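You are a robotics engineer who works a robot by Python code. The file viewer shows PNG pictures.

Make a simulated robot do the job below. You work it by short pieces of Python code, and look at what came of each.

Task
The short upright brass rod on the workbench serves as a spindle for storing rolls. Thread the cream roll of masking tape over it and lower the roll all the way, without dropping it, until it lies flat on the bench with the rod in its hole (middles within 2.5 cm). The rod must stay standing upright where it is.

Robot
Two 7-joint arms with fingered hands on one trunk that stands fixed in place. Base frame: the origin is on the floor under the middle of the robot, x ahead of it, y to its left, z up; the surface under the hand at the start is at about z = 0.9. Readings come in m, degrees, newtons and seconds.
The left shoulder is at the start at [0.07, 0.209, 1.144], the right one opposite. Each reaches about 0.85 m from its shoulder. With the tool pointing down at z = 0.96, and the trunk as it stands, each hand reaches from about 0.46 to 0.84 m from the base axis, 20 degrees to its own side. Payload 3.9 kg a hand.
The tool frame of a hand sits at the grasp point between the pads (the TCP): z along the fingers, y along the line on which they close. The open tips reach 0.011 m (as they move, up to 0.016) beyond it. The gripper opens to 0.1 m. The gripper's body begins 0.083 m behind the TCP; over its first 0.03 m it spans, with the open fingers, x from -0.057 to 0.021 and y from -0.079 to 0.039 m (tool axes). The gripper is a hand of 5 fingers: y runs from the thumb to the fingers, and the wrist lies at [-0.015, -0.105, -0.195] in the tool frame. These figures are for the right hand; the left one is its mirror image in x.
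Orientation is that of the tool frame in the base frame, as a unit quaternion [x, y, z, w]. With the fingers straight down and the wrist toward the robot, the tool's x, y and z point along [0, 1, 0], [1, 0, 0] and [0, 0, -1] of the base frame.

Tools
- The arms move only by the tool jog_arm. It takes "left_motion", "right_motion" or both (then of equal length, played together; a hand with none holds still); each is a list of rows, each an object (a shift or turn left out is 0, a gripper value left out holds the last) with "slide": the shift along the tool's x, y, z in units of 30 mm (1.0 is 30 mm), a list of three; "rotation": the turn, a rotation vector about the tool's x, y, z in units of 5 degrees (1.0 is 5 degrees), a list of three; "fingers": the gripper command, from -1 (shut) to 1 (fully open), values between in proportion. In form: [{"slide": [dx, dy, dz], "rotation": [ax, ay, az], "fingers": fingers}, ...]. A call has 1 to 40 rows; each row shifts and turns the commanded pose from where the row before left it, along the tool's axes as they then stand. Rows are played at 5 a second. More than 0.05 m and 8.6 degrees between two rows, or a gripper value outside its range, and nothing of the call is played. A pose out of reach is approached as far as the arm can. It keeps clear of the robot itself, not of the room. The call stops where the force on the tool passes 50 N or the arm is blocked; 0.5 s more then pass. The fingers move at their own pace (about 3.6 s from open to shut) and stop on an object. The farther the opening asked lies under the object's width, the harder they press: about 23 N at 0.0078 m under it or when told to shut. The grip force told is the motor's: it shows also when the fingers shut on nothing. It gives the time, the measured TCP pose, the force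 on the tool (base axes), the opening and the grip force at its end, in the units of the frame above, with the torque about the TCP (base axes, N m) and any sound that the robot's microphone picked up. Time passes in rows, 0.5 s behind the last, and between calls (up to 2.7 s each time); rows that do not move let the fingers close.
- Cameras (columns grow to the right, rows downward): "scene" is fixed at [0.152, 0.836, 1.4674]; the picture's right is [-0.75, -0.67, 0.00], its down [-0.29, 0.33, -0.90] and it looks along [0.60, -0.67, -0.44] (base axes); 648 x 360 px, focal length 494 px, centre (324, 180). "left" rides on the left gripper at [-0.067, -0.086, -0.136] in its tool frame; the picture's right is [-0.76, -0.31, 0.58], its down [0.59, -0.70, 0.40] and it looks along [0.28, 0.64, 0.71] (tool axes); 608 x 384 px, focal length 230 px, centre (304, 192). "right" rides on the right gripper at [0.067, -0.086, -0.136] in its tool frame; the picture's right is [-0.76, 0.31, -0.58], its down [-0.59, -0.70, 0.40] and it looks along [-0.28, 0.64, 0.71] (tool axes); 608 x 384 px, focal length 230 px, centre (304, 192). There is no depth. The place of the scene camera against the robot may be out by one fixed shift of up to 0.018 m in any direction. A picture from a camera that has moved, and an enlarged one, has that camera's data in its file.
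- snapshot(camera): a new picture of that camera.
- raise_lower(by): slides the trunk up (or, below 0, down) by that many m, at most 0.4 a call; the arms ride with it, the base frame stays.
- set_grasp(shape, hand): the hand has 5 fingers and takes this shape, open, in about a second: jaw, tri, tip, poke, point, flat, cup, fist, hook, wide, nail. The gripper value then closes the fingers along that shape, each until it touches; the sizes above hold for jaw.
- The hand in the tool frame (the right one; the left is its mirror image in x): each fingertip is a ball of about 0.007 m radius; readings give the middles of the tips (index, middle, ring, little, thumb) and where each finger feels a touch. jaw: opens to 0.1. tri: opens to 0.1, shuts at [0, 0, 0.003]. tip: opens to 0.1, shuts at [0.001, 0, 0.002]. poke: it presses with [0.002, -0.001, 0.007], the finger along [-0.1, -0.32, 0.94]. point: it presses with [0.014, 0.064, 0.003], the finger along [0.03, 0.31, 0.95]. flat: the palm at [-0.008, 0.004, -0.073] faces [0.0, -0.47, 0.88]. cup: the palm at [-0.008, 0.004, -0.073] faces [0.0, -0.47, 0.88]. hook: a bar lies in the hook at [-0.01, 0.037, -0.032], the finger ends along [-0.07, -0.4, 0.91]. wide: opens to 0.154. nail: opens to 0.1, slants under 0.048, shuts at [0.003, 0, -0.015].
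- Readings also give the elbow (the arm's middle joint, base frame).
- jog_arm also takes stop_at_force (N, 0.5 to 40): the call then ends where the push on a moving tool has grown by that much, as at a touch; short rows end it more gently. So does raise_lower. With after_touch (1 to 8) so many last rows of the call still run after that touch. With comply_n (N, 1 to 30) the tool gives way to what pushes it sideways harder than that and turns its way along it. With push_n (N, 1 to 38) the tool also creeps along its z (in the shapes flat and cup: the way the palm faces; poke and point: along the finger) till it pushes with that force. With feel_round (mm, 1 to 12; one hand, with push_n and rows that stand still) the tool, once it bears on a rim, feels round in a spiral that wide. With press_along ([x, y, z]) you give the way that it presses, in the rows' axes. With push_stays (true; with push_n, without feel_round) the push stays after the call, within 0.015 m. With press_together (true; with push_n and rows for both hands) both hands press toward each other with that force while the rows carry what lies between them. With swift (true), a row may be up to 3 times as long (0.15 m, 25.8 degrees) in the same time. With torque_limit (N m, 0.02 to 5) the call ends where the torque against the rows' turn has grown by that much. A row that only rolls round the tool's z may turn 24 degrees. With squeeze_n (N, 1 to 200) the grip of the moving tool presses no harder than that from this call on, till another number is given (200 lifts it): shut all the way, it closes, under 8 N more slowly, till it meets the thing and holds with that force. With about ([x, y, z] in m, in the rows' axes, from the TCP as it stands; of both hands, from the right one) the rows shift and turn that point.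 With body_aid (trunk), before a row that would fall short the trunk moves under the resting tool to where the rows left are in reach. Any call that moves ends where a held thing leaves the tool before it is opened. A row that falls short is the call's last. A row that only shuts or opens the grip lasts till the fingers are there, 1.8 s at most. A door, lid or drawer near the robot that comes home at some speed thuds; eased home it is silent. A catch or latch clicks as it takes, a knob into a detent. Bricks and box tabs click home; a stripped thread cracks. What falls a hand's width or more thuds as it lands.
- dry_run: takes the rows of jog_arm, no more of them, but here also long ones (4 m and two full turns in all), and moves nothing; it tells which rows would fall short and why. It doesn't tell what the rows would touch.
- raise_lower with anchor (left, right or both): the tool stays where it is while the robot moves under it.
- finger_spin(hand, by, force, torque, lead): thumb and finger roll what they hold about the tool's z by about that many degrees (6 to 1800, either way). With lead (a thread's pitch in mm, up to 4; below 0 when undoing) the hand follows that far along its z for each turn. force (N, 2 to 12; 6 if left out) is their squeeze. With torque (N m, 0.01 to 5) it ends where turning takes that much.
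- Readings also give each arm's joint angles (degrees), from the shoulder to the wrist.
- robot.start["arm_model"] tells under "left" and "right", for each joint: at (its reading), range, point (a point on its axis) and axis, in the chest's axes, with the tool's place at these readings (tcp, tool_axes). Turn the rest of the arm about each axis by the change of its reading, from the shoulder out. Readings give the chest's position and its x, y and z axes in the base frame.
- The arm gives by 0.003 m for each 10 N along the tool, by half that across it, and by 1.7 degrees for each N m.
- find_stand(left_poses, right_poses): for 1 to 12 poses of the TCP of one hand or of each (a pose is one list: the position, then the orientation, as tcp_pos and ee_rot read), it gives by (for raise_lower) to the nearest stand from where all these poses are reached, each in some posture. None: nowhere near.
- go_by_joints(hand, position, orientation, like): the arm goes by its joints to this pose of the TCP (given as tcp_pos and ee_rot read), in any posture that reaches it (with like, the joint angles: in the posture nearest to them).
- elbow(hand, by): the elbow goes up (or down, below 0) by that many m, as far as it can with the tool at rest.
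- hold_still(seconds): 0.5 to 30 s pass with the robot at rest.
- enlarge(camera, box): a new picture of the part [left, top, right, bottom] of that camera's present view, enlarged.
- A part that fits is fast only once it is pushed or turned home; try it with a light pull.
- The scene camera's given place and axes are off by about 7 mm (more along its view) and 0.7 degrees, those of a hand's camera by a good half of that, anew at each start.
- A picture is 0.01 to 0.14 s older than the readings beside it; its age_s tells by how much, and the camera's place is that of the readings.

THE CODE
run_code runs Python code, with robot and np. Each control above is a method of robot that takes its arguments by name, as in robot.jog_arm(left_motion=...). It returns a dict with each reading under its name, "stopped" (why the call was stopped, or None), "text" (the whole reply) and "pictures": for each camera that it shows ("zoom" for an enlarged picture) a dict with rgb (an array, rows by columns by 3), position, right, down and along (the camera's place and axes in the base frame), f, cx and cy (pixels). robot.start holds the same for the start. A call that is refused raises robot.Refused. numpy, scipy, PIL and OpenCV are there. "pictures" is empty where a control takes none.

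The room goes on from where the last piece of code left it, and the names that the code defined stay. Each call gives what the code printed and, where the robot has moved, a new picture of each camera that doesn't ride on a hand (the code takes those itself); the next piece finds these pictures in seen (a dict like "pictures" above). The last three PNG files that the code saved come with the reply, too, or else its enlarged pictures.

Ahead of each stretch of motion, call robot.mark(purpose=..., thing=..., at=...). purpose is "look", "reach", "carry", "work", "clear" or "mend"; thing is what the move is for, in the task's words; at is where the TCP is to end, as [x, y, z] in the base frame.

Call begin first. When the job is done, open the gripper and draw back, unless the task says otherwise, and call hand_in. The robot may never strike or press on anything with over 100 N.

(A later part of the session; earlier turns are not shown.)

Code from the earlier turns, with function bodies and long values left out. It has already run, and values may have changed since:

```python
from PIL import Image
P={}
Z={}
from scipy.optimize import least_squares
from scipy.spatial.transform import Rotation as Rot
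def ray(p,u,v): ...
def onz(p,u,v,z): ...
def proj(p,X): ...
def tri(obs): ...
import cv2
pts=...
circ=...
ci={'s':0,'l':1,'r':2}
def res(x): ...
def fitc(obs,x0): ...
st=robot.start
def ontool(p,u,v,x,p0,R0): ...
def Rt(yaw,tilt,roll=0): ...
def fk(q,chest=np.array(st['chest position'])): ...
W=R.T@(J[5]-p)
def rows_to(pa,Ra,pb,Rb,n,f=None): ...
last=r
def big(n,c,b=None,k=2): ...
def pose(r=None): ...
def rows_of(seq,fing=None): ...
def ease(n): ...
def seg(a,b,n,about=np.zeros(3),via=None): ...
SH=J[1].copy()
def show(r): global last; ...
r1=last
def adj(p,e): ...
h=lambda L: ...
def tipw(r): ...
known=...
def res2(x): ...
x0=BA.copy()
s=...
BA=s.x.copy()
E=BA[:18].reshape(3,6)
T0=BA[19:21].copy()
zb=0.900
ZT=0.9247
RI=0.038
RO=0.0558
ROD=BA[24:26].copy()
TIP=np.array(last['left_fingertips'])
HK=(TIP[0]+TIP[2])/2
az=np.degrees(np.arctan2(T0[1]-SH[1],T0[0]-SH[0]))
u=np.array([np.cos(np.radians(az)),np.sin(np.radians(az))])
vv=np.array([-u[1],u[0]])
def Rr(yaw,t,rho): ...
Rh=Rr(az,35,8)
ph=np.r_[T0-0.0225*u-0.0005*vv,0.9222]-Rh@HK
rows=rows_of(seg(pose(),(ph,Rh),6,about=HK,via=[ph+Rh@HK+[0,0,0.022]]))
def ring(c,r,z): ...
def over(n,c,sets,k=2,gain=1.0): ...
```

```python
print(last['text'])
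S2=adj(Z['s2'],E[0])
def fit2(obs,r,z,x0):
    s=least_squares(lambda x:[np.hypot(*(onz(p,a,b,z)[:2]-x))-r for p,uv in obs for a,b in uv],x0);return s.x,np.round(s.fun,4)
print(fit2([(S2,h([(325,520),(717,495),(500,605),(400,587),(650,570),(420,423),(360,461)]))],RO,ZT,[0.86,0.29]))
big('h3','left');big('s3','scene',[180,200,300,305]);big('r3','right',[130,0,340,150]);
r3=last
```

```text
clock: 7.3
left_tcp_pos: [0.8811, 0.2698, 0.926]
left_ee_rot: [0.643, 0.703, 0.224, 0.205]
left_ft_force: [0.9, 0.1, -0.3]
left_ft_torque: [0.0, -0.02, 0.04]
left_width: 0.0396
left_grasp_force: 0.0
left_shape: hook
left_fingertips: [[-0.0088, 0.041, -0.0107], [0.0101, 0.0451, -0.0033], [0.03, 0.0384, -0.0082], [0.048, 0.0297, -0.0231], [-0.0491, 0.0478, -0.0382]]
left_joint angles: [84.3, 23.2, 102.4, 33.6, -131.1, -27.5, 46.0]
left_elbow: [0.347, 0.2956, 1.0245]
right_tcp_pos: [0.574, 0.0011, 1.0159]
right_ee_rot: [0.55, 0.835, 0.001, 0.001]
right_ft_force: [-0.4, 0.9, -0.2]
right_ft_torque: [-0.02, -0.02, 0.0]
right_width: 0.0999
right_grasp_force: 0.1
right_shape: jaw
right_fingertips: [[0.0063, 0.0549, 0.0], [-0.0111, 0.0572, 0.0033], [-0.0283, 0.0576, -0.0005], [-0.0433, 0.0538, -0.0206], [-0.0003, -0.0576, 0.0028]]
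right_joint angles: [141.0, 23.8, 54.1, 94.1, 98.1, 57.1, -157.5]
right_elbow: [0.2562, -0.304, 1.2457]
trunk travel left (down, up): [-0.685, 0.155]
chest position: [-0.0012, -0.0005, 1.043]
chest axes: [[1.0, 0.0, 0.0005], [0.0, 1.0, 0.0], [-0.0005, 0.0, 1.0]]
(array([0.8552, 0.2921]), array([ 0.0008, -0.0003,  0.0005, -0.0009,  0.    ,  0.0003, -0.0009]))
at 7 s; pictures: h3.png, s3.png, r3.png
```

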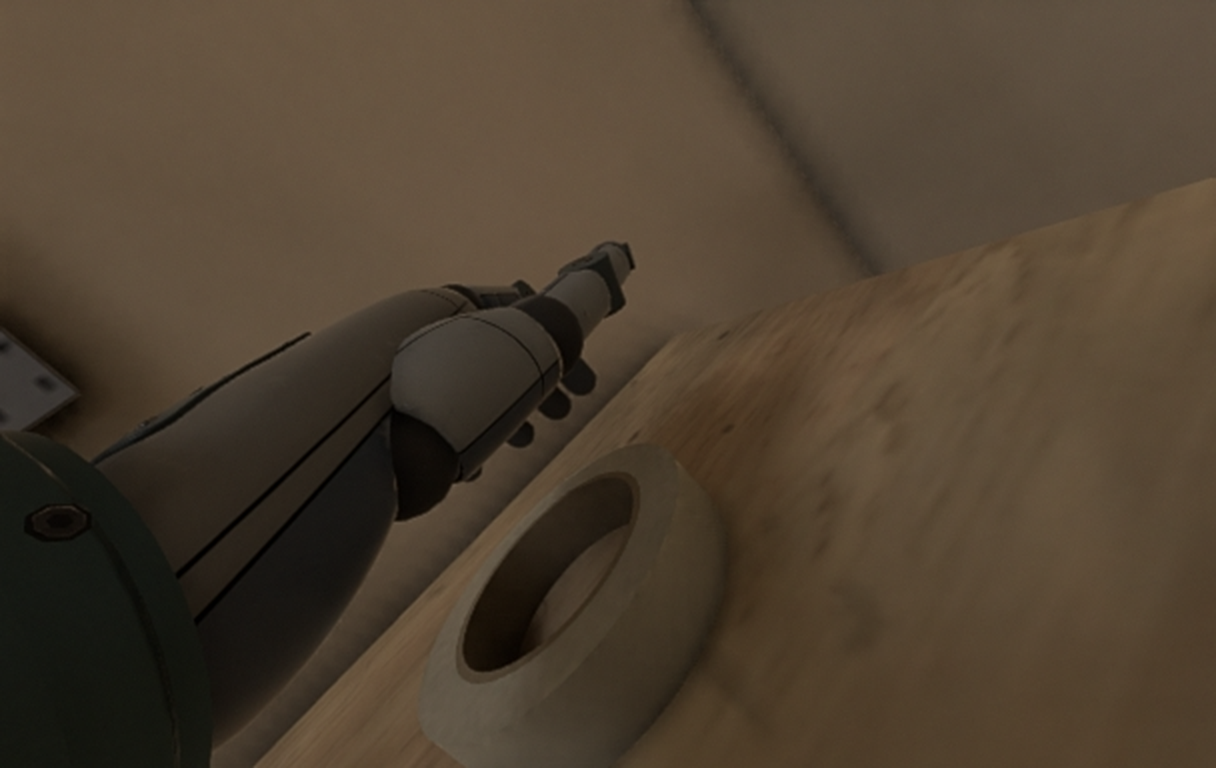

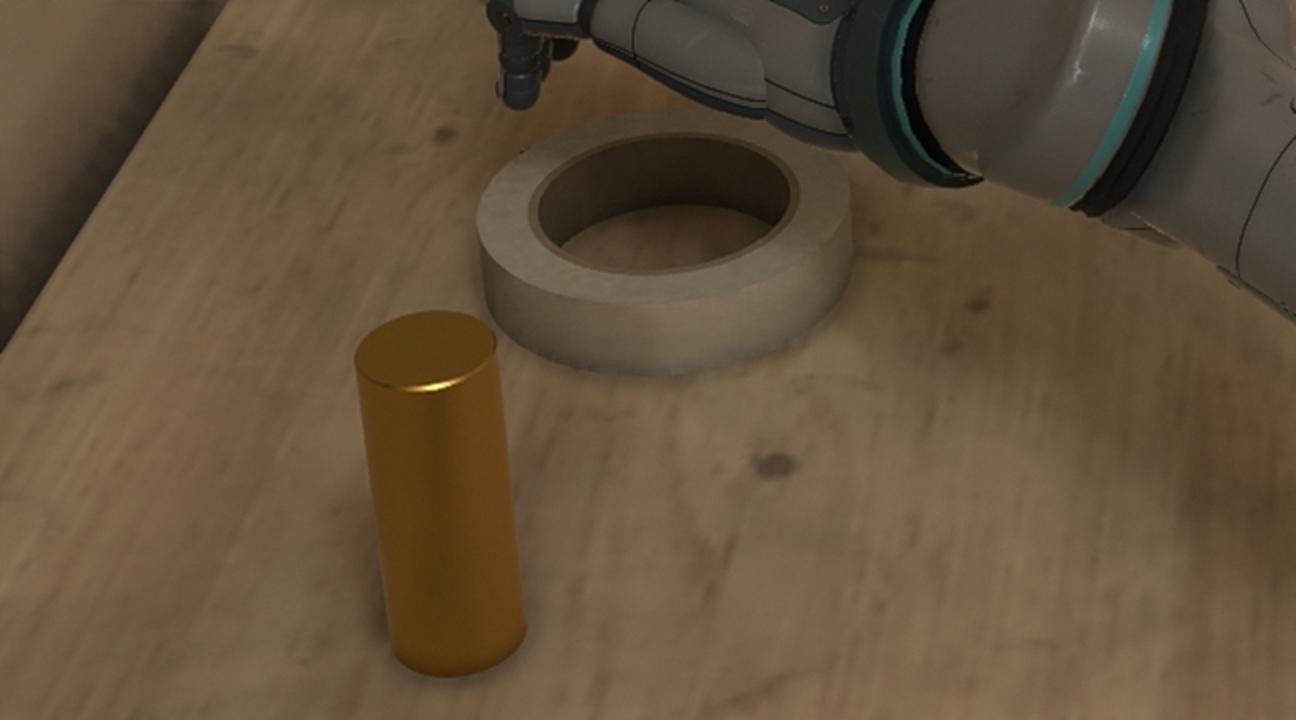

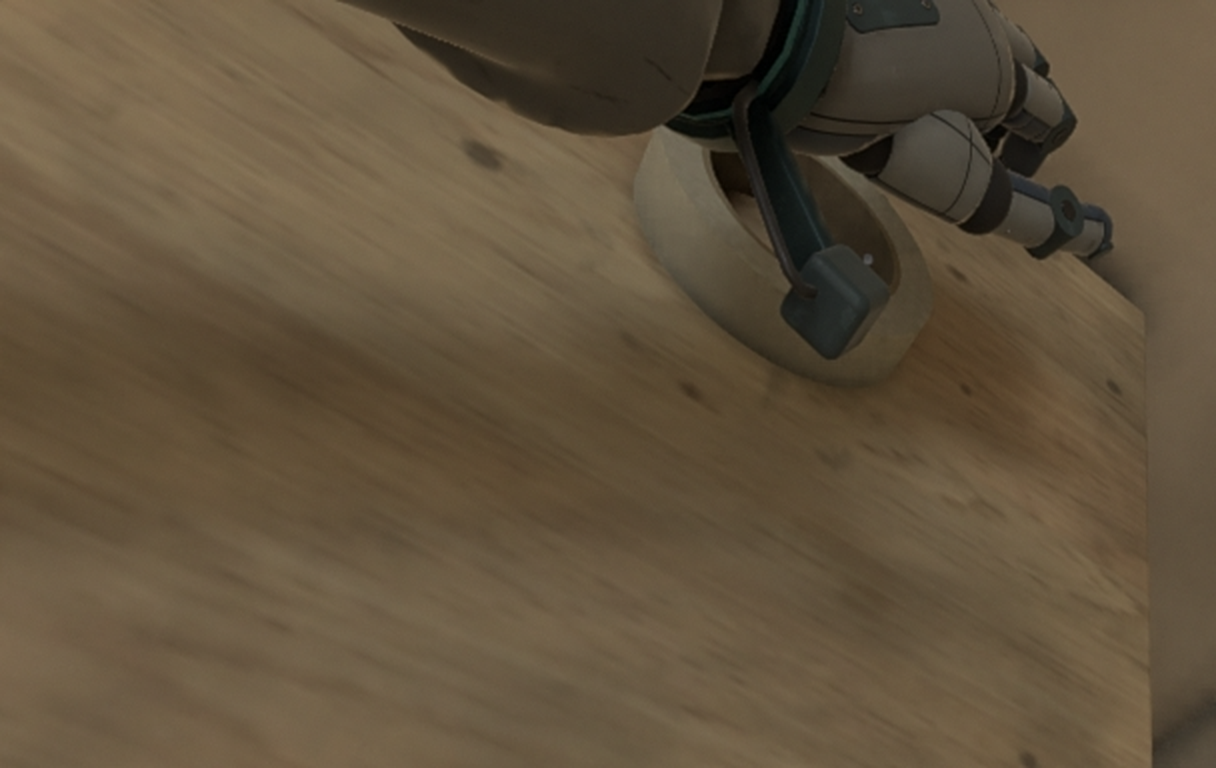

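```python
L3=adj(Z['h3'],E[1]);L2=adj(Z['h2'],E[1])
print(fit2([(L3,h([(640,444),(679,480),(420,700),(445,738),(560,492),(480,585)])),(L2,h([(630,475),(688,545),(500,522),(360,645)]))],RO,ZT,[0.86,0.29]))
print(fit2([(L3,h([(615,476),(634,498),(462,645),(483,672)])),(L2,h([(555,548),(594,600),(440,605),(330,720)]))],RI,ZT,[0.86,0.29]))
print('rod',fit2([(adj(Z['s3'],E[0]),h([(355,358),(497,341),(435,310),(415,392)]))],0.0172,0.9885,[0.76,0.44]))
T1=np.array([0.855,0.292])
yaw=7.;u=np.array([np.cos(np.radians(yaw)),np.sin(np.radians(yaw))]);vv=np.array([-u[1],u[0]])
Rg=Rt(yaw,13);pre=np.r_[T1-0.047*u,0.962]
print(np.linalg.norm(pre+Rg@W-SH+[0,0,0.1]))
rows=rows_of(seg(pose(),(pre,Rg),7))
d=robot.dry_run(left_motion=rows);print(d['text'])
if 'every row is in reach' in d['text']:
    robot.mark(purpose='reach',thing='cream roll of masking tape',at=[float(pre[0]),float(pre[1]),0.917])
    show(robot.jog_arm(left_motion=rows))
    show(robot.set_grasp(shape='tri',hand='left'))
    big('h4','left');big('s4','scene',[180,140,340,290]);big('r4','right',[170,0,340,110]);
```

```text
(array([0.8505, 0.2921]), array([ 0.0006, -0.0038,  0.0012, -0.003 , -0.0032, -0.0065,  0.0004,
       -0.004 ,  0.0028,  0.0005]))
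(array([0.8525, 0.2948]), array([ 0.0012, -0.001 ,  0.0013, -0.0012,  0.0007, -0.0014, -0.0005,
       -0.0021]))
rod (array([0.7599, 0.442 ]), array([0.0001, 0.0001, 0.0008, 0.0008]))
0.6015217490303925
every row is in reach
left fingertips at the last pose, as now bent (base frame): [[0.847, 0.283, 0.98], [0.85, 0.302, 0.974], [0.841, 0.32, 0.979], [0.826, 0.337, 0.99], [0.851, 0.243, 1.01]]
stopped None
clock 9.1
left_tcp_pos [0.8081, 0.2879, 0.9626]
left_ee_rot [0.66, 0.742, 0.084, 0.074]
left_ft_force [0.9, 0.4, 0.4]
left_ft_torque [0.02, 0.03, 0.03]
left_width 0.0396
left_grasp_force 0.1
left_fingertips [[-0.0088, 0.041, -0.0107], [0.0101, 0.0451, -0.0033], [0.03, 0.0384, -0.0082], [0.048, 0.0297, -0.0231], [-0.0491, 0.0478, -0.0382]]
left_joint angles [92.0, 29.7, 106.0, 43.1, -101.1, -65.4, 40.4]
left_elbow [0.3336, 0.3276, 1.0639]
chest position [-0.0007, -0.0003, 1.043]
* left joints allow a turn about the tool's z of [30.0, -40.0]
stopped None
clock 10.0
left_tcp_pos [0.8082, 0.2868, 0.9619]
left_ee_rot [0.66, 0.743, 0.084, 0.073]
left_ft_force [0.0, 0.4, -0.7]
left_ft_torque [-0.01, 0.0, 0.0]
left_width 0.0989
left_grasp_force 0.0
left_fingertips [[-0.0095, 0.0541, -0.0008], [0.0091, 0.057, 0.0042], [0.0232, -0.0142, -0.0345], [0.0354, -0.0136, -0.0428], [-0.0049, -0.053, 0.0051]]
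left_joint angles [91.9, 29.7, 105.9, 43.1, -101.2, -65.4, 40.5]
left_elbow [0.3336, 0.3276, 1.0639]
chest position [-0.0007, -0.0004, 1.043]
at 10 s; pictures: scene, h4.png, s4.png, r4.png
```

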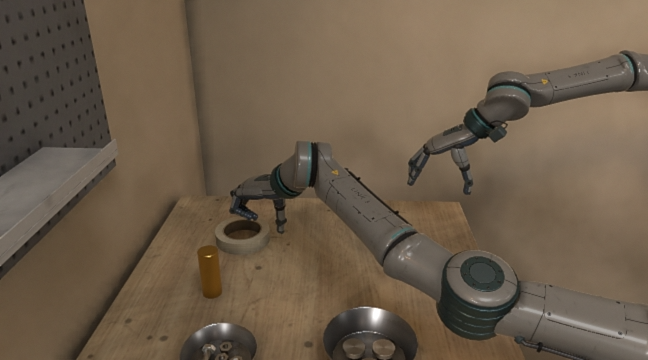

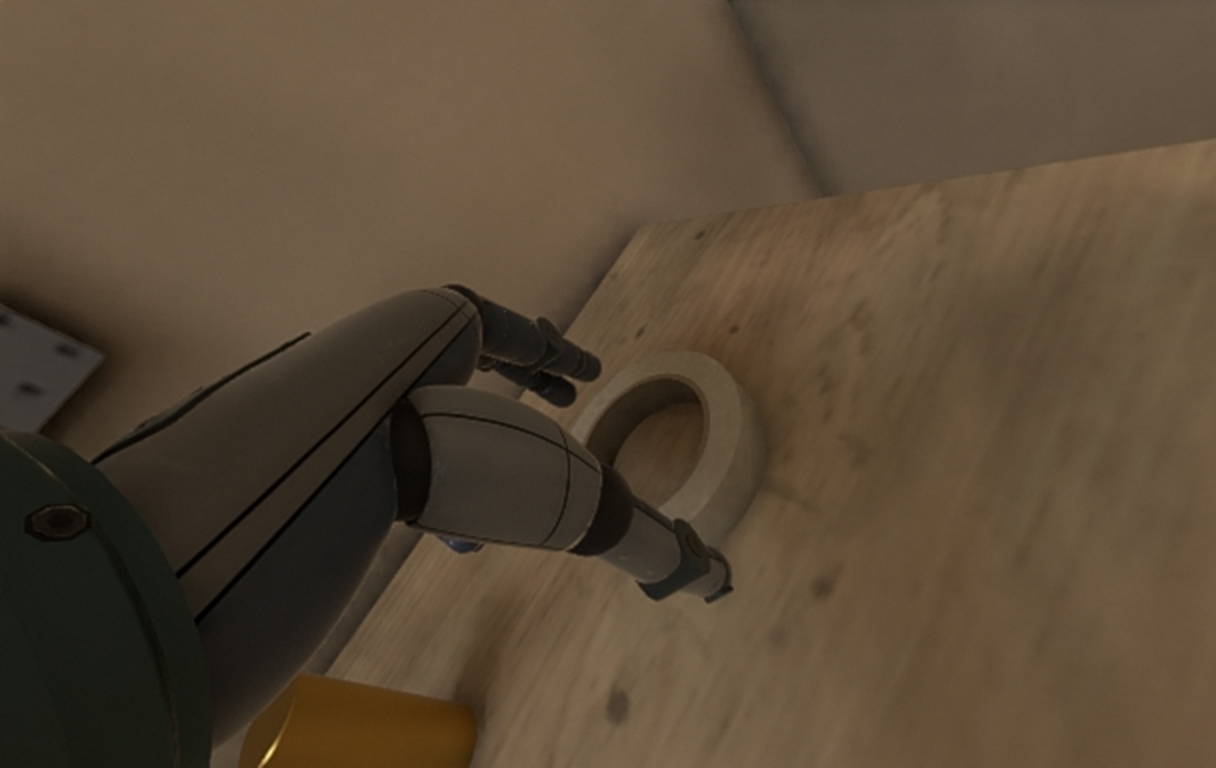

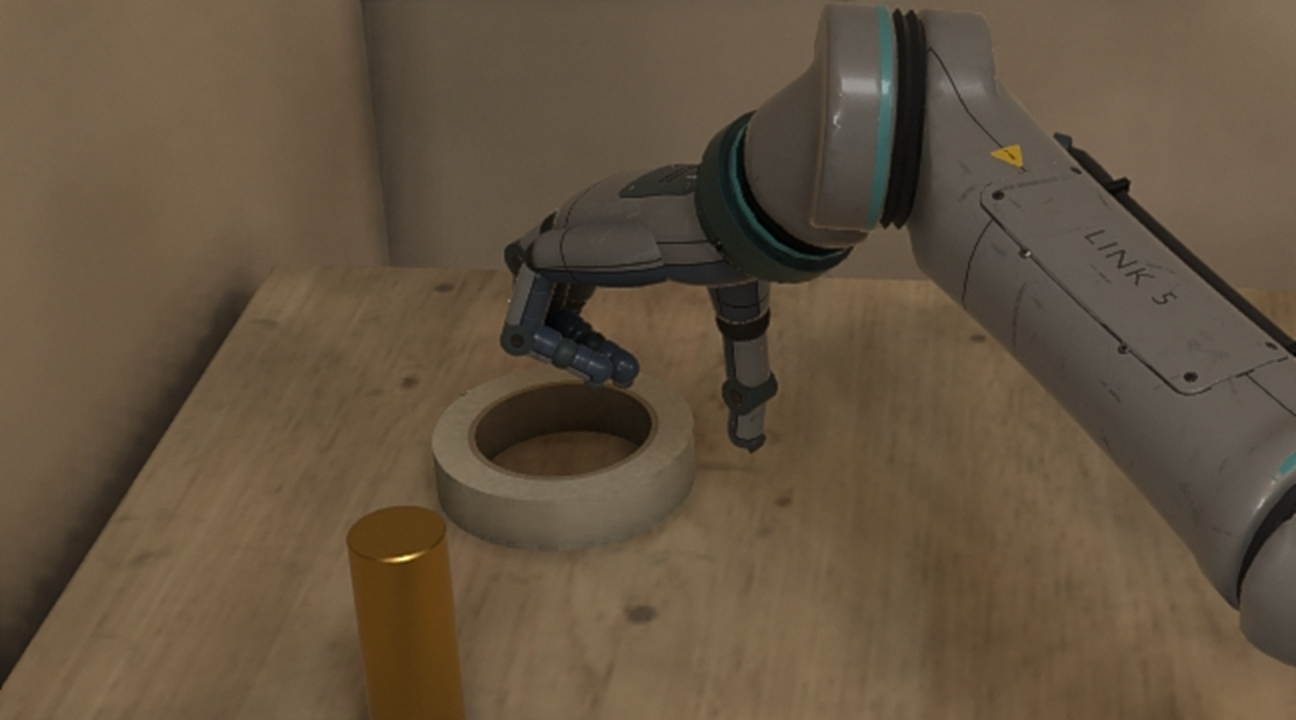

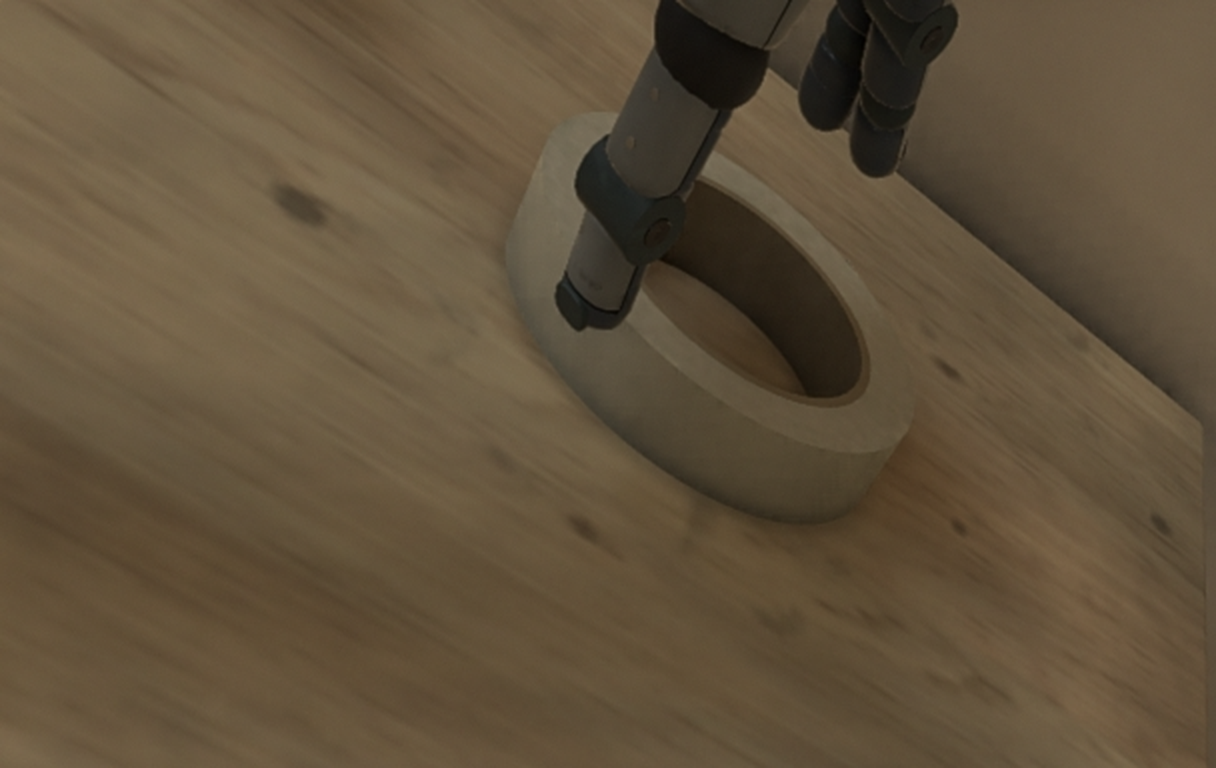

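```python
r4=last
def rollsets(c,z0=0.900): return [(ring(c,RO,z0+0.0245),(0,255,0)),(ring(c,RI,z0+0.0245),(0,255,255)),(ring(c,RO,z0),(255,0,0))]
def rodsets(): return [(ring(ROD,0.0173,0.9885),(255,0,255)),(ring(ROD,0.0173,0.9),(255,0,255))]
big('h4z','left',[250,150,420,310]);over('h4z','l',rollsets(T1)+[(tipw(last),(255,255,0))],gain=1.4)
big('h4r','left',[100,300,270,384]);over('h4r','l',rodsets(),gain=1.4)
over('s4','s',rollsets(T1)+rodsets()+[(tipw(last),(255,255,0))],gain=1.3)
```

```text
at 10 s; pictures: h4z.png, h4r.png, s4.png
```

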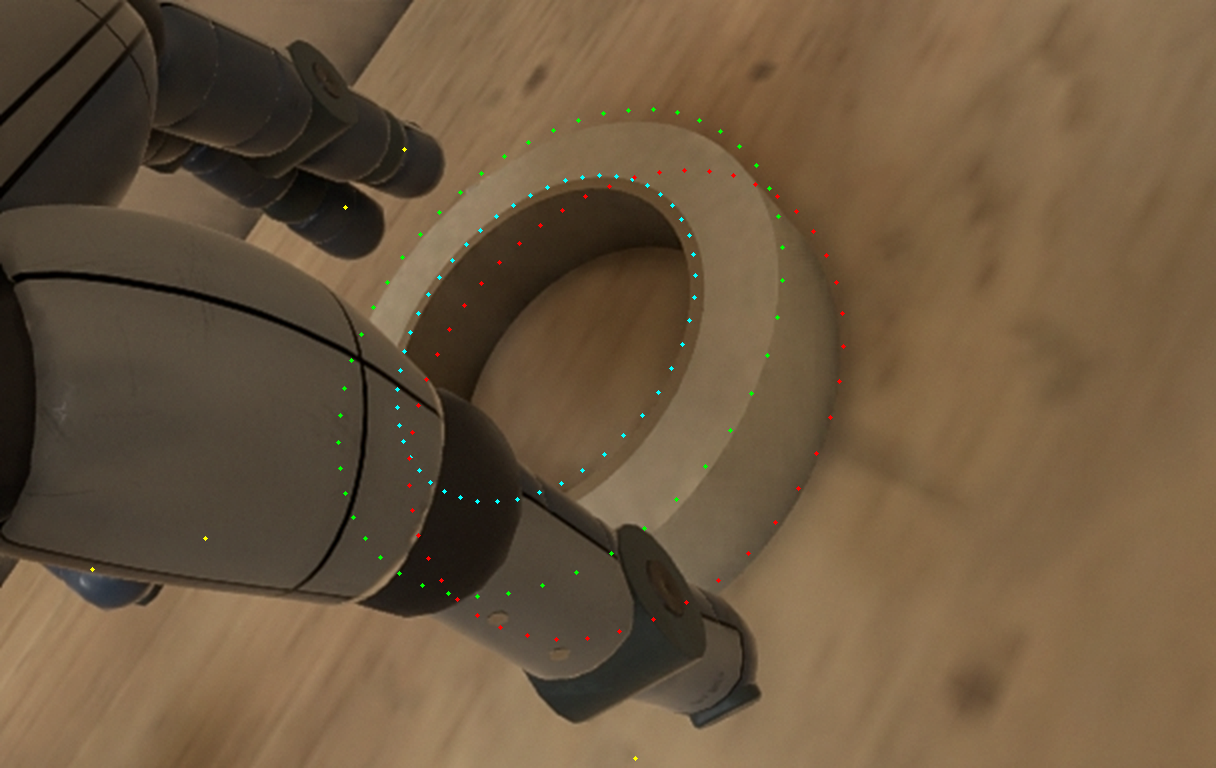

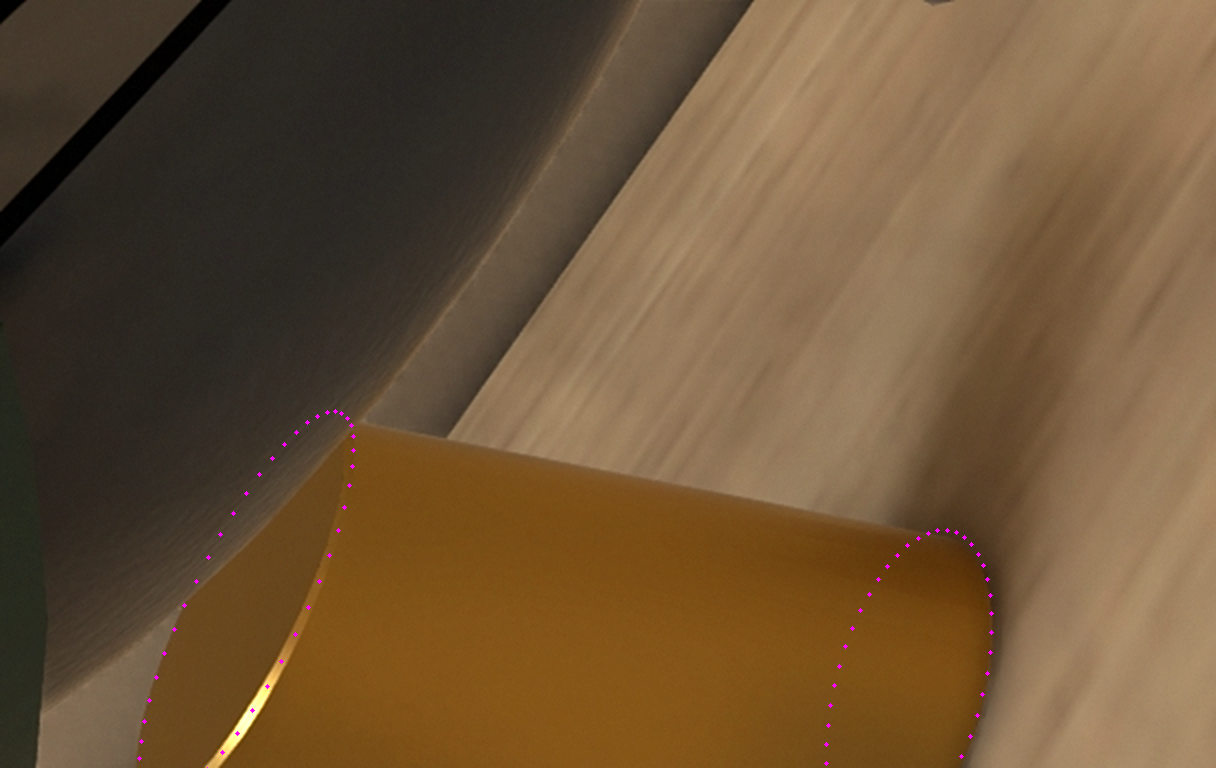

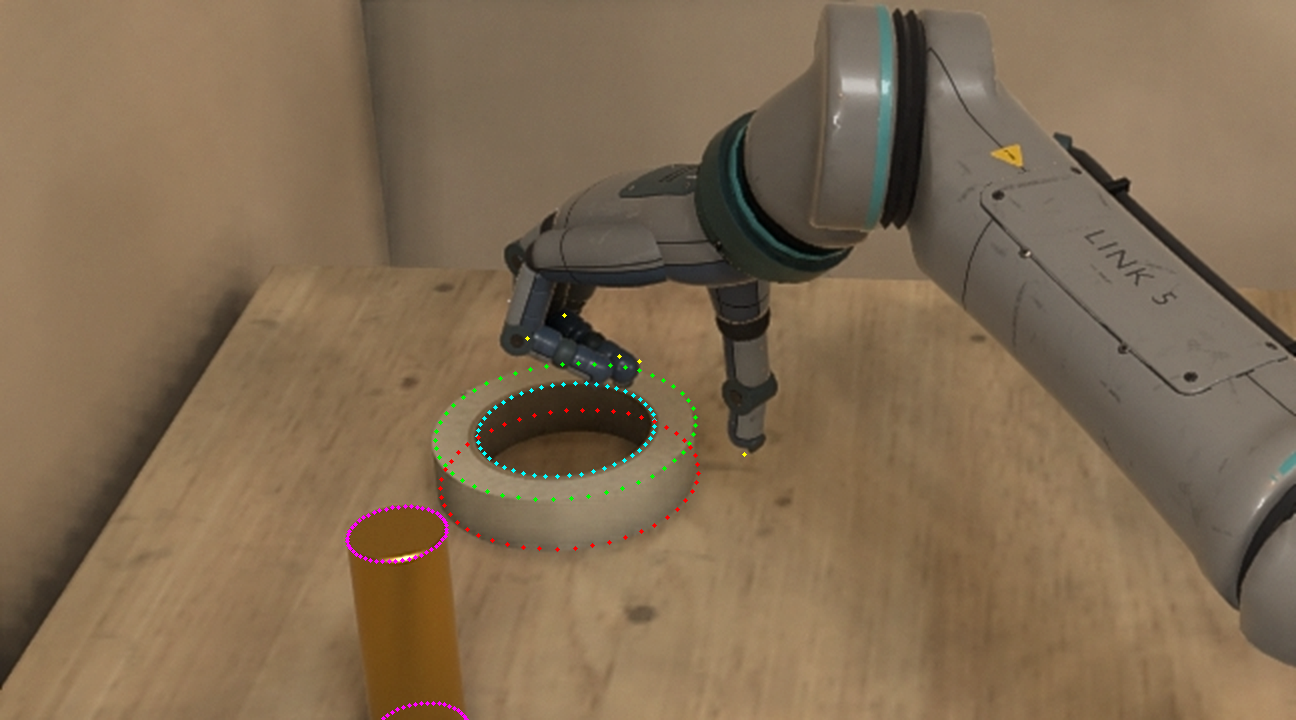

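```python
L4=adj(Z['h4z'],E[1])
o_=h([(640,121),(778,265),(500,168),(420,250),(735,155),(740,414),(680,499)]);i_=h([(605,188),(688,285),(500,227),(430,310),(665,212)]);b_=h([(837,350),(800,490),(750,556)]);ib=h([(660,247),(560,279),(490,360)])
def f(x):
    g=lambda L,z,r:[np.hypot(*(onz(L4,a,b,z)[:2]-x[:2]))-r for a,b in L]
    return g(o_,0.9+x[4],x[2])+g(i_,0.9+x[4],x[3])+g(b_,0.9,x[2])+g(ib,0.9,x[3])
s=least_squares(f,[0.855,0.292,0.055,0.038,0.024]);print(s.x,np.abs(s.fun).max())
T1=(s.x[:2]*2+T1)/3;print(T1)
g1=np.r_[T1-0.047*u,0.929]
rows=rows_of(seg(pose(),(g1,Rg),9),fing=-0.25)
show(robot.jog_arm(left_motion=rows,stop_at_force=6))
print(tipw(last))
big('h5','left',[230,120,420,300]);over('h5','l',[(tipw(last),(255,255,0))],gain=1.4)
big('s5','scene',[195,175,305,265]);big('r5','right',[200,0,330,90]);
```

```text
[0.853  0.2922 0.0544 0.0364 0.0241] 0.0009576794700928704
[0.8537 0.2921]
stopped None
clock 12.1
left_tcp_pos [0.8064, 0.2857, 0.9284]
left_ee_rot [0.656, 0.746, 0.084, 0.074]
left_ft_force [0.4, -0.1, 0.0]
left_ft_torque [-0.02, 0.01, 0.02]
left_width 0.0371
left_grasp_force 0.0
left_fingertips [[-0.0087, 0.0262, 0.0038], [0.0088, 0.0261, 0.0039], [0.0242, -0.0169, -0.0407], [0.0327, -0.0161, -0.0483], [0.0009, -0.0275, 0.0036]]
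left_joint angles [88.3, 31.5, 105.9, 46.7, -104.5, -63.0, 43.4]
left_elbow [0.3308, 0.3343, 1.0456]
chest position [0.0003, -0.0008, 1.0435]
* left joints allow a turn about the tool's z of [30.0, -40.0]
[[0.8337 0.2804 0.9305]
 [0.8314 0.2978 0.9304]
 [0.778  0.3064 0.9643]
 [0.776  0.3148 0.9719]
 [0.7805 0.2833 0.9188]]
at 12 s; pictures: scene, h5.png, s5.png, r5.png
```

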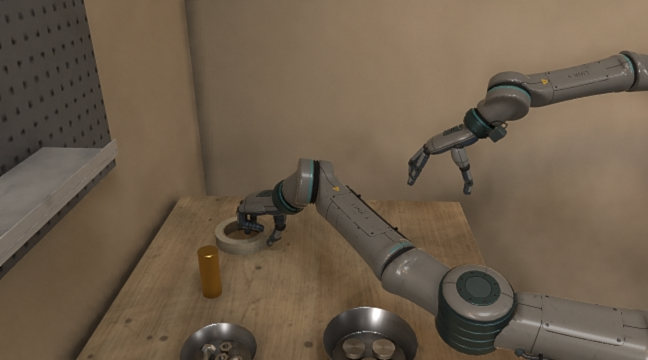

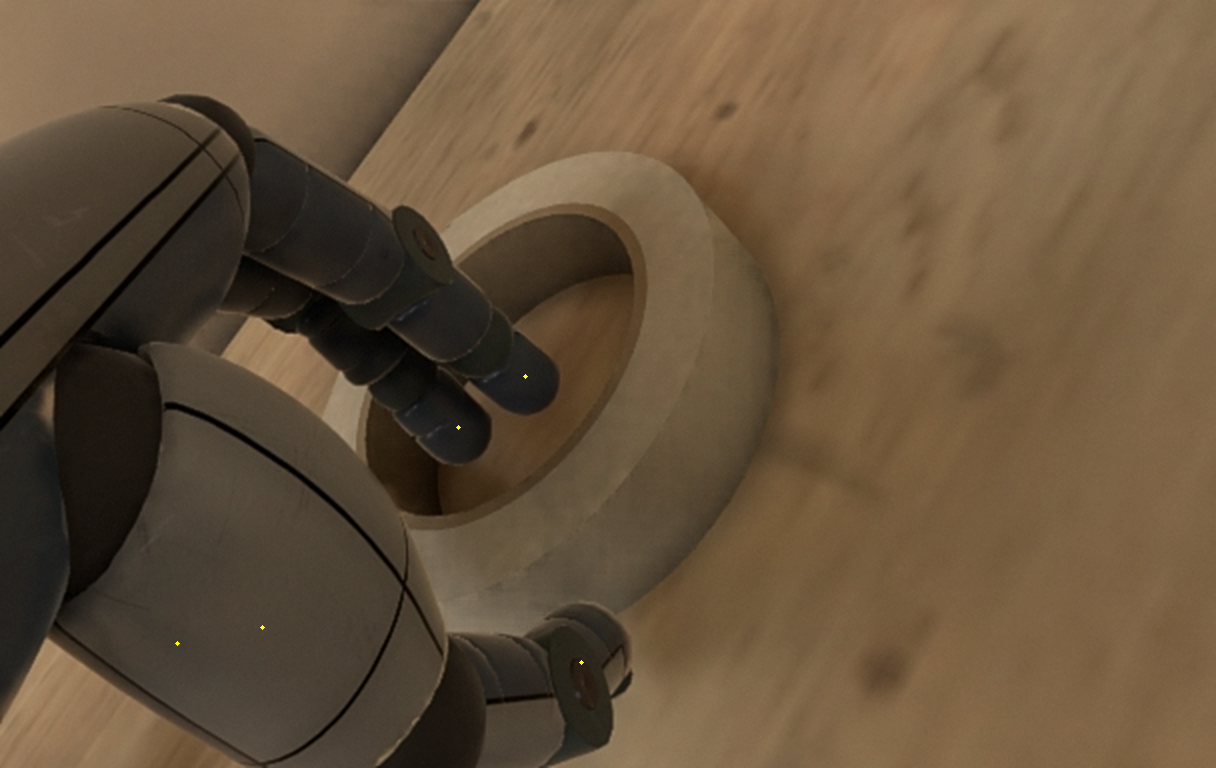

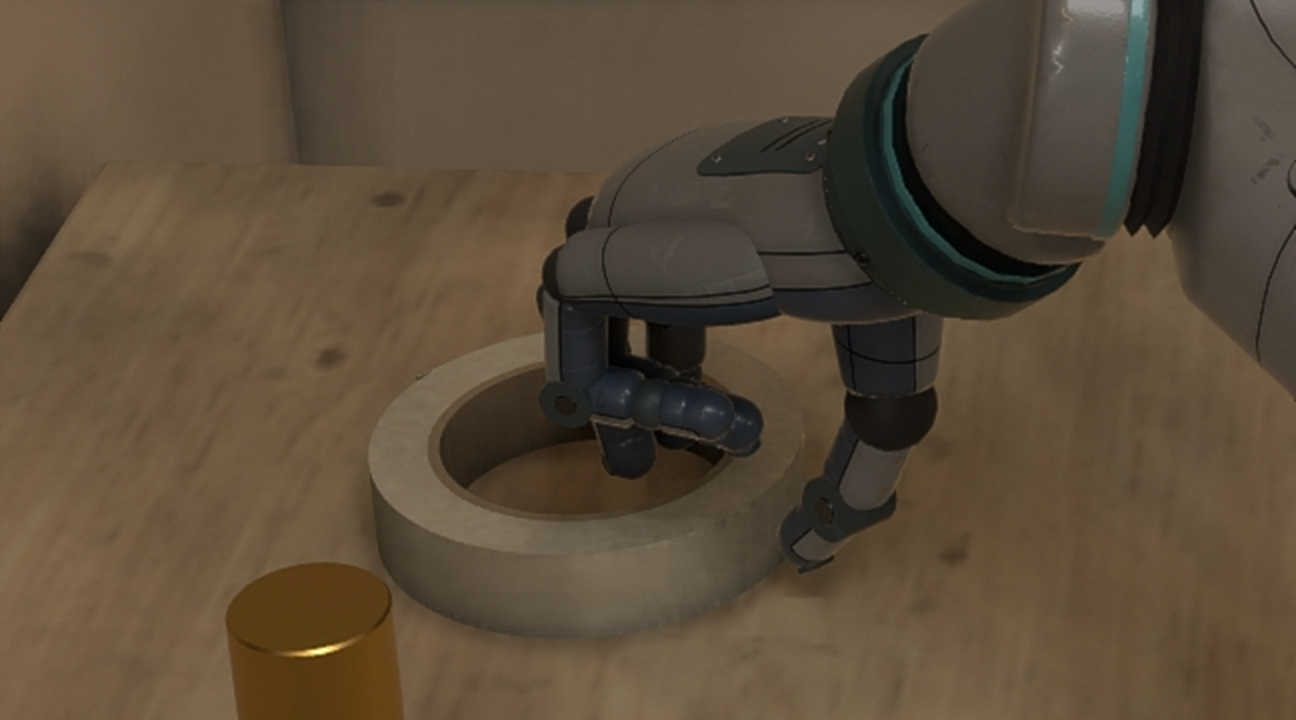

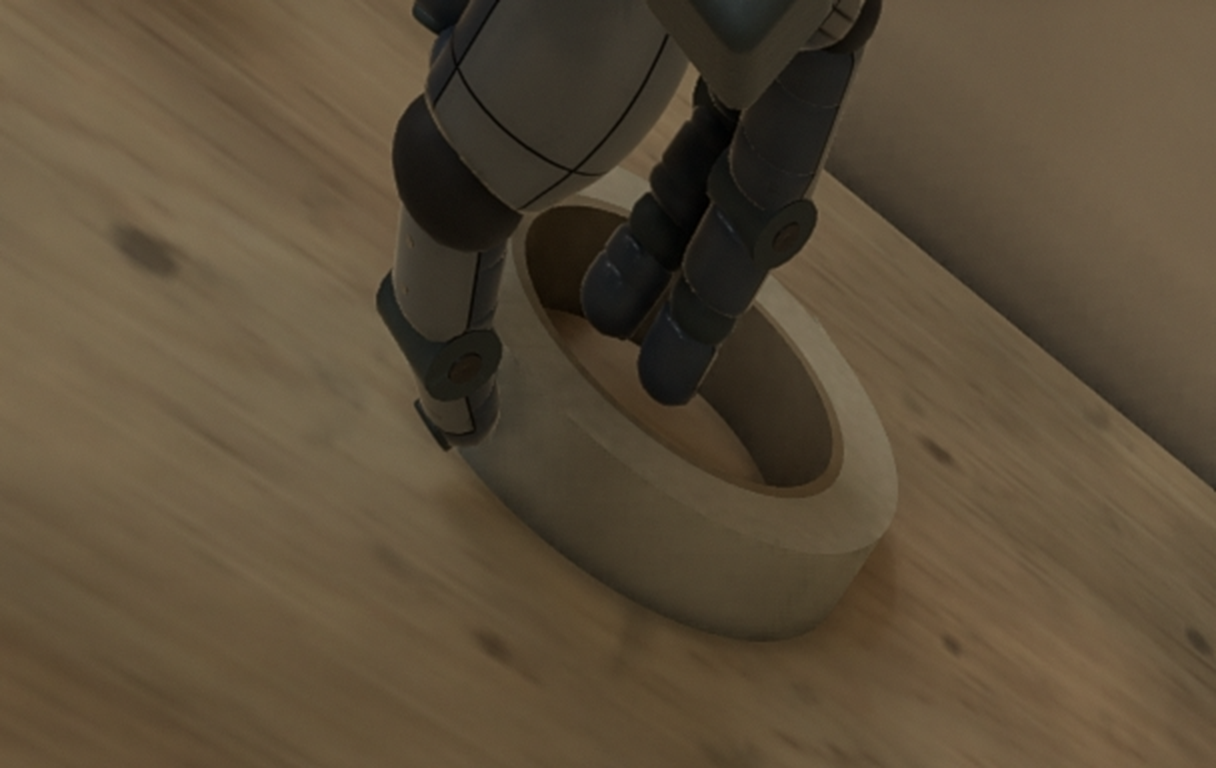

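```python
p,R=pose()
L5=adj(Z['h5'],E[1]);S5=adj(Z['s5'],E[0]);R5=adj(Z['r5'],E[2])
X,e=tri([(L5,425/2,240/2),(R5,787/2,237/2)]);print('idx PIP',R.T@(X-p),e)
X,e=tri([(L5,527/2,381/2),(R5,673/2,368/2)]);print('idx tip',R.T@(X-p),e)
print('idx MCP',ontool(L5,205/2,145/2,-0.01,p,R))
for n,a,b,x in [('mid MCP outer',566,222,0.009),('mid PIP outer',537,298,0.009),('mid tip',630,453,0.009),('lit MCP outer',542,270,0.046),('lit PIP outer',539,403,0.046),('lit PIP',565,404,0.05),('nail low',805,572,0.001)]:
    X=ontool(S5,a/2,b/2,x,p,R);w=R@X;print(n,X,'radial',w[:2]@u,'z',w[2])
o_=h([(615,151),(714,255),(500,187),(335,390),(680,177),(670,410),(580,527)]);i_=h([(575,214),(634,280),(500,240),(365,440),(390,497),(440,514),(560,445)]);b_=h([(778,345),(740,480),(660,583)]);ib=h([(615,274),(540,303),(438,495)])
L4=L5;s=least_squares(f,[0.855,0.292,0.055,0.038,0.024]);print(s.x,np.abs(s.fun).max())
```

```text
idx PIP [-0.0159  0.0369 -0.0301] [0.0003, 0.0003]
idx tip [-0.01    0.0243  0.0023] [0.0008, 0.0008]
idx MCP [-0.01    0.0332 -0.0729]
mid MCP outer [ 0.009   0.0565 -0.0533] radial 0.043141306551654296 z 0.0645296291523526
mid PIP outer [ 0.009   0.0629 -0.0251] radial 0.055656471666082126 z 0.03850978480488926
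mid tip [0.009  0.0266 0.0033] radial 0.026667385967196745 z 0.0026768799788108527
lit MCP outer [ 0.046   0.0314 -0.0718] radial 0.01435880178626003 z 0.07701295269640493
lit PIP outer [ 0.046   0.0275 -0.0331] radial 0.019128806304768407 z 0.038400283630292145
lit PIP [ 0.05    0.0162 -0.0421] radial 0.006082187575864887 z 0.04468042478857145
nail low [ 0.001  -0.0272  0.0126] radial -0.023705291452718127 z -0.01836812898260453
[0.8535 0.2935 0.0555 0.0373 0.024 ] 0.001388479479100549
at 12 s; pictures: none, as the robot has not moved
```

```python
T1=np.array([0.8538,0.2930]);RO=0.0555;RI=0.0375
Rg=Rt(yaw,17.5);g2=np.r_[T1-0.0463*u,0.919]
robot.mark(purpose='reach',thing='cream roll of masking tape',at=[float(v) for v in g2])
show(robot.jog_arm(left_motion=rows_of(seg(pose(),(g2,Rg),4),fing=-0.5),stop_at_force=5))
print(tipw(last))
if last['stopped'] is None:
    show(robot.jog_arm(left_motion=[{'fingers':-1},{},{}],squeeze_n=10))
    print(tipw(last))
big('h6','left',[230,120,420,300]);over('h6','l',[(tipw(last),(255,255,0))],gain=1.4)
big('s6','scene',[195,175,305,265]);big('r6','right',[200,0,330,90]);r6=last
```

```text
stopped None
clock 13.5
left_tcp_pos [0.8085, 0.2891, 0.918]
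left_ee_rot [0.655, 0.74, 0.113, 0.102]
left_ft_force [-0.2, 0.4, -0.7]
left_ft_torque [-0.04, -0.01, -0.02]
left_width 0.0259
left_grasp_force 0.1
left_fingertips [[-0.009, 0.0189, 0.004], [0.0087, 0.02, 0.0023], [0.0237, -0.0166, -0.0409], [0.0327, -0.0161, -0.0483], [0.0, -0.0198, 0.0027]]
left_joint angles [86.1, 36.0, 104.0, 54.1, -110.5, -56.5, 47.5]
left_elbow [0.3212, 0.3563, 1.0332]
chest position [0.0002, -0.0008, 1.0435]
* left joints allow a turn about the tool's z of [40.0, -50.0]
[[0.8287 0.2825 0.9199]
 [0.8271 0.3001 0.9218]
 [0.7777 0.3093 0.9519]
 [0.7749 0.3181 0.9591]
 [0.7906 0.2869 0.9095]]
stopped None
clock 15.2
left_tcp_pos [0.8079, 0.2874, 0.9189]
left_ee_rot [0.657, 0.738, 0.113, 0.102]
left_ft_force [-0.6, 0.2, -0.5]
left_ft_torque [-0.02, 0.05, 0.02]
left_width 0.0156
left_grasp_force 10.5
left_fingertips [[-0.0074, 0.0134, 0.004], [0.0086, 0.0146, 0.0043], [0.0234, -0.0191, -0.0498], [0.0308, -0.0174, -0.0598], [0.0, -0.0156, 0.0033]]
left_joint angles [86.2, 35.8, 104.0, 53.7, -110.3, -56.6, 47.3]
left_elbow [0.3237, 0.3538, 1.0315]
chest position [0.0002, -0.0008, 1.0435]
* left_mean force [-0.08, 0.19, 0.32]
* left_touch [[-0.0109, 0.0108, -0.0024], [0.0102, 0.009, 0.0016], None, None, [-0.0018, -0.0108, 0.0038]]
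* right_mean force [0.21, 0.05, -0.18]
* left joints allow a turn about the tool's z of [40.0, -50.0]
[[0.8226 0.2817 0.9191]
 [0.822  0.2977 0.9192]
 [0.7722 0.3069 0.9606]
 [0.77   0.3141 0.9706]
 [0.7941 0.2858 0.9111]]
at 15 s; pictures: scene, h6.png, s6.png, r6.png
```

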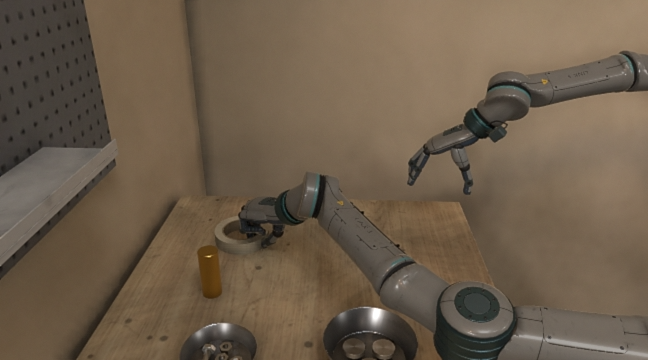

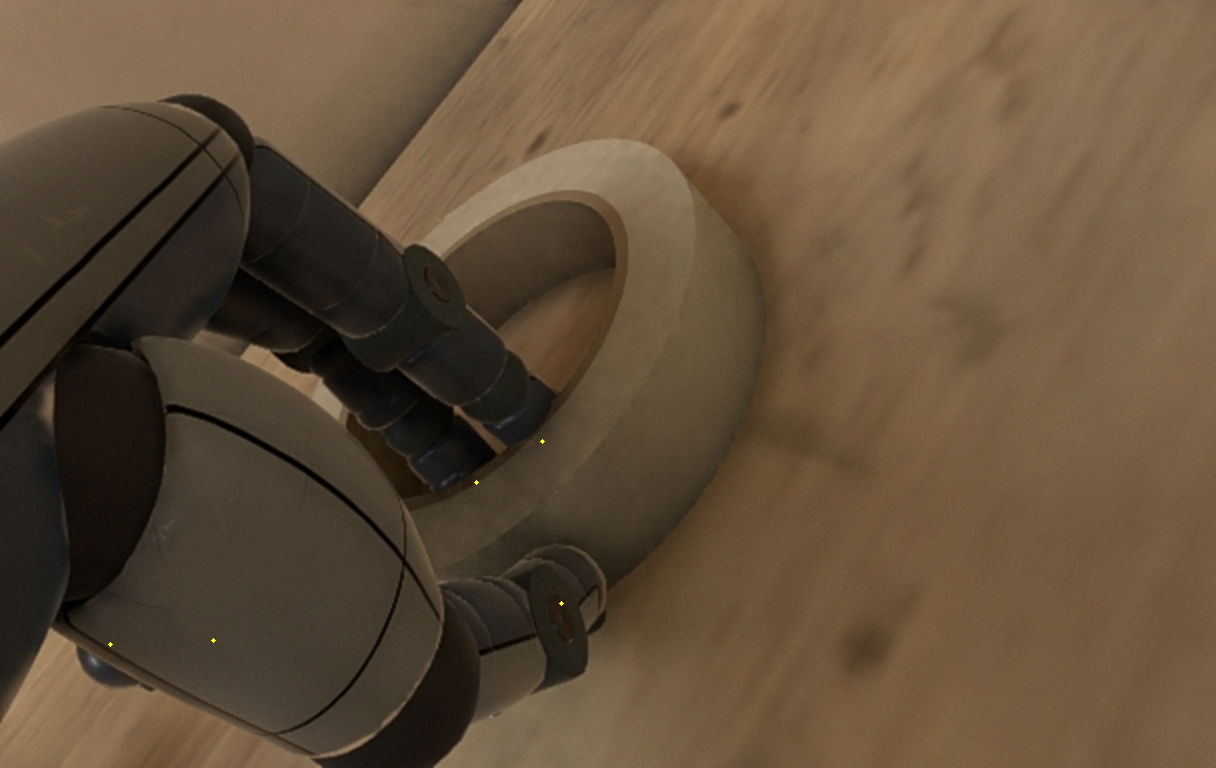

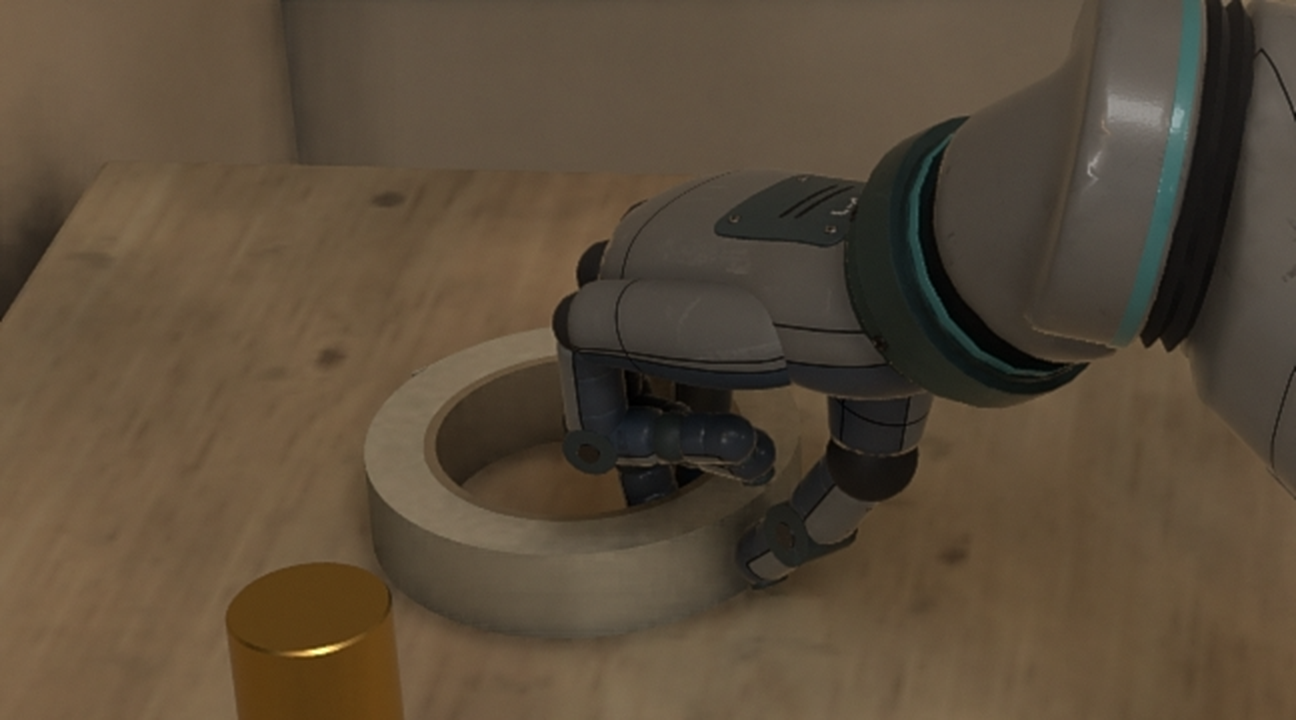

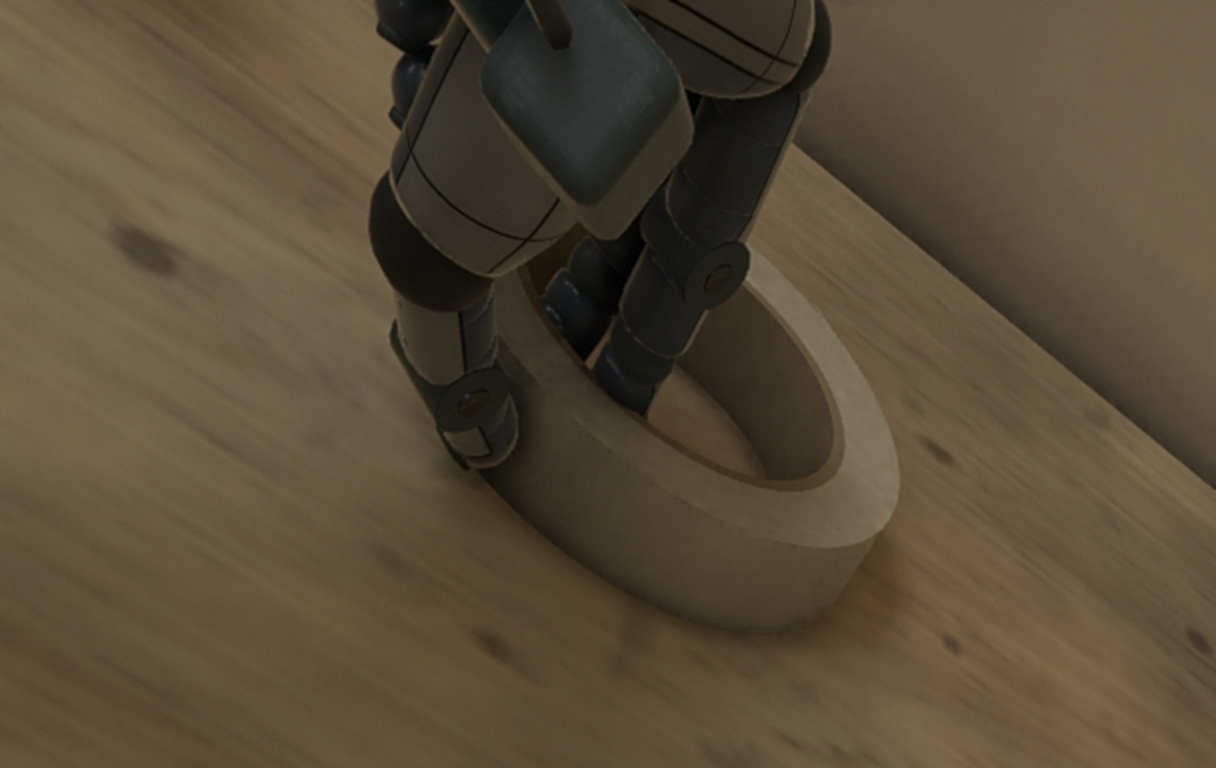

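```python
robot.mark(purpose='carry',thing='cream roll of masking tape',at=[0.70,0.432,0.919])
p,R=pose();m1=np.array([0.775,0.328,1.03])
show(robot.jog_arm(left_motion=rows_of(seg((p,R),(m1,Rt(10,17.5)),9,via=[p+[0,0,0.08]]))))
big('h7','left',[180,110,420,384]);big('s7','scene',[170,140,300,305]);big('r7','right',[120,0,400,110]);r7=last
```

```text
stopped None
clock 17.5
left_tcp_pos [0.7771, 0.3303, 1.0299]
left_ee_rot [0.633, 0.759, 0.118, 0.097]
left_ft_force [0.0, 0.3, -1.2]
left_ft_torque [-0.02, 0.05, 0.02]
left_width 0.0151
left_grasp_force 9.6
left_fingertips [[-0.0074, 0.0134, 0.004], [0.0086, 0.0146, 0.0043], [0.0217, -0.0189, -0.0553], [0.0319, -0.0165, -0.0632], [0.0, -0.0156, 0.0033]]
left_joint angles [94.3, 41.4, 109.0, 59.0, -103.7, -72.1, 48.8]
left_elbow [0.3044, 0.3805, 1.068]
chest position [0.001, 0.0012, 1.0448]
* left_touch [[-0.0094, 0.0115, -0.0023], [0.01, 0.009, 0.0019], None, None, [-0.0008, -0.011, 0.0041]]
* left joints allow a turn about the tool's z of [40.0, -60.0]
at 17 s; pictures: scene, h7.png, s7.png, r7.png
```

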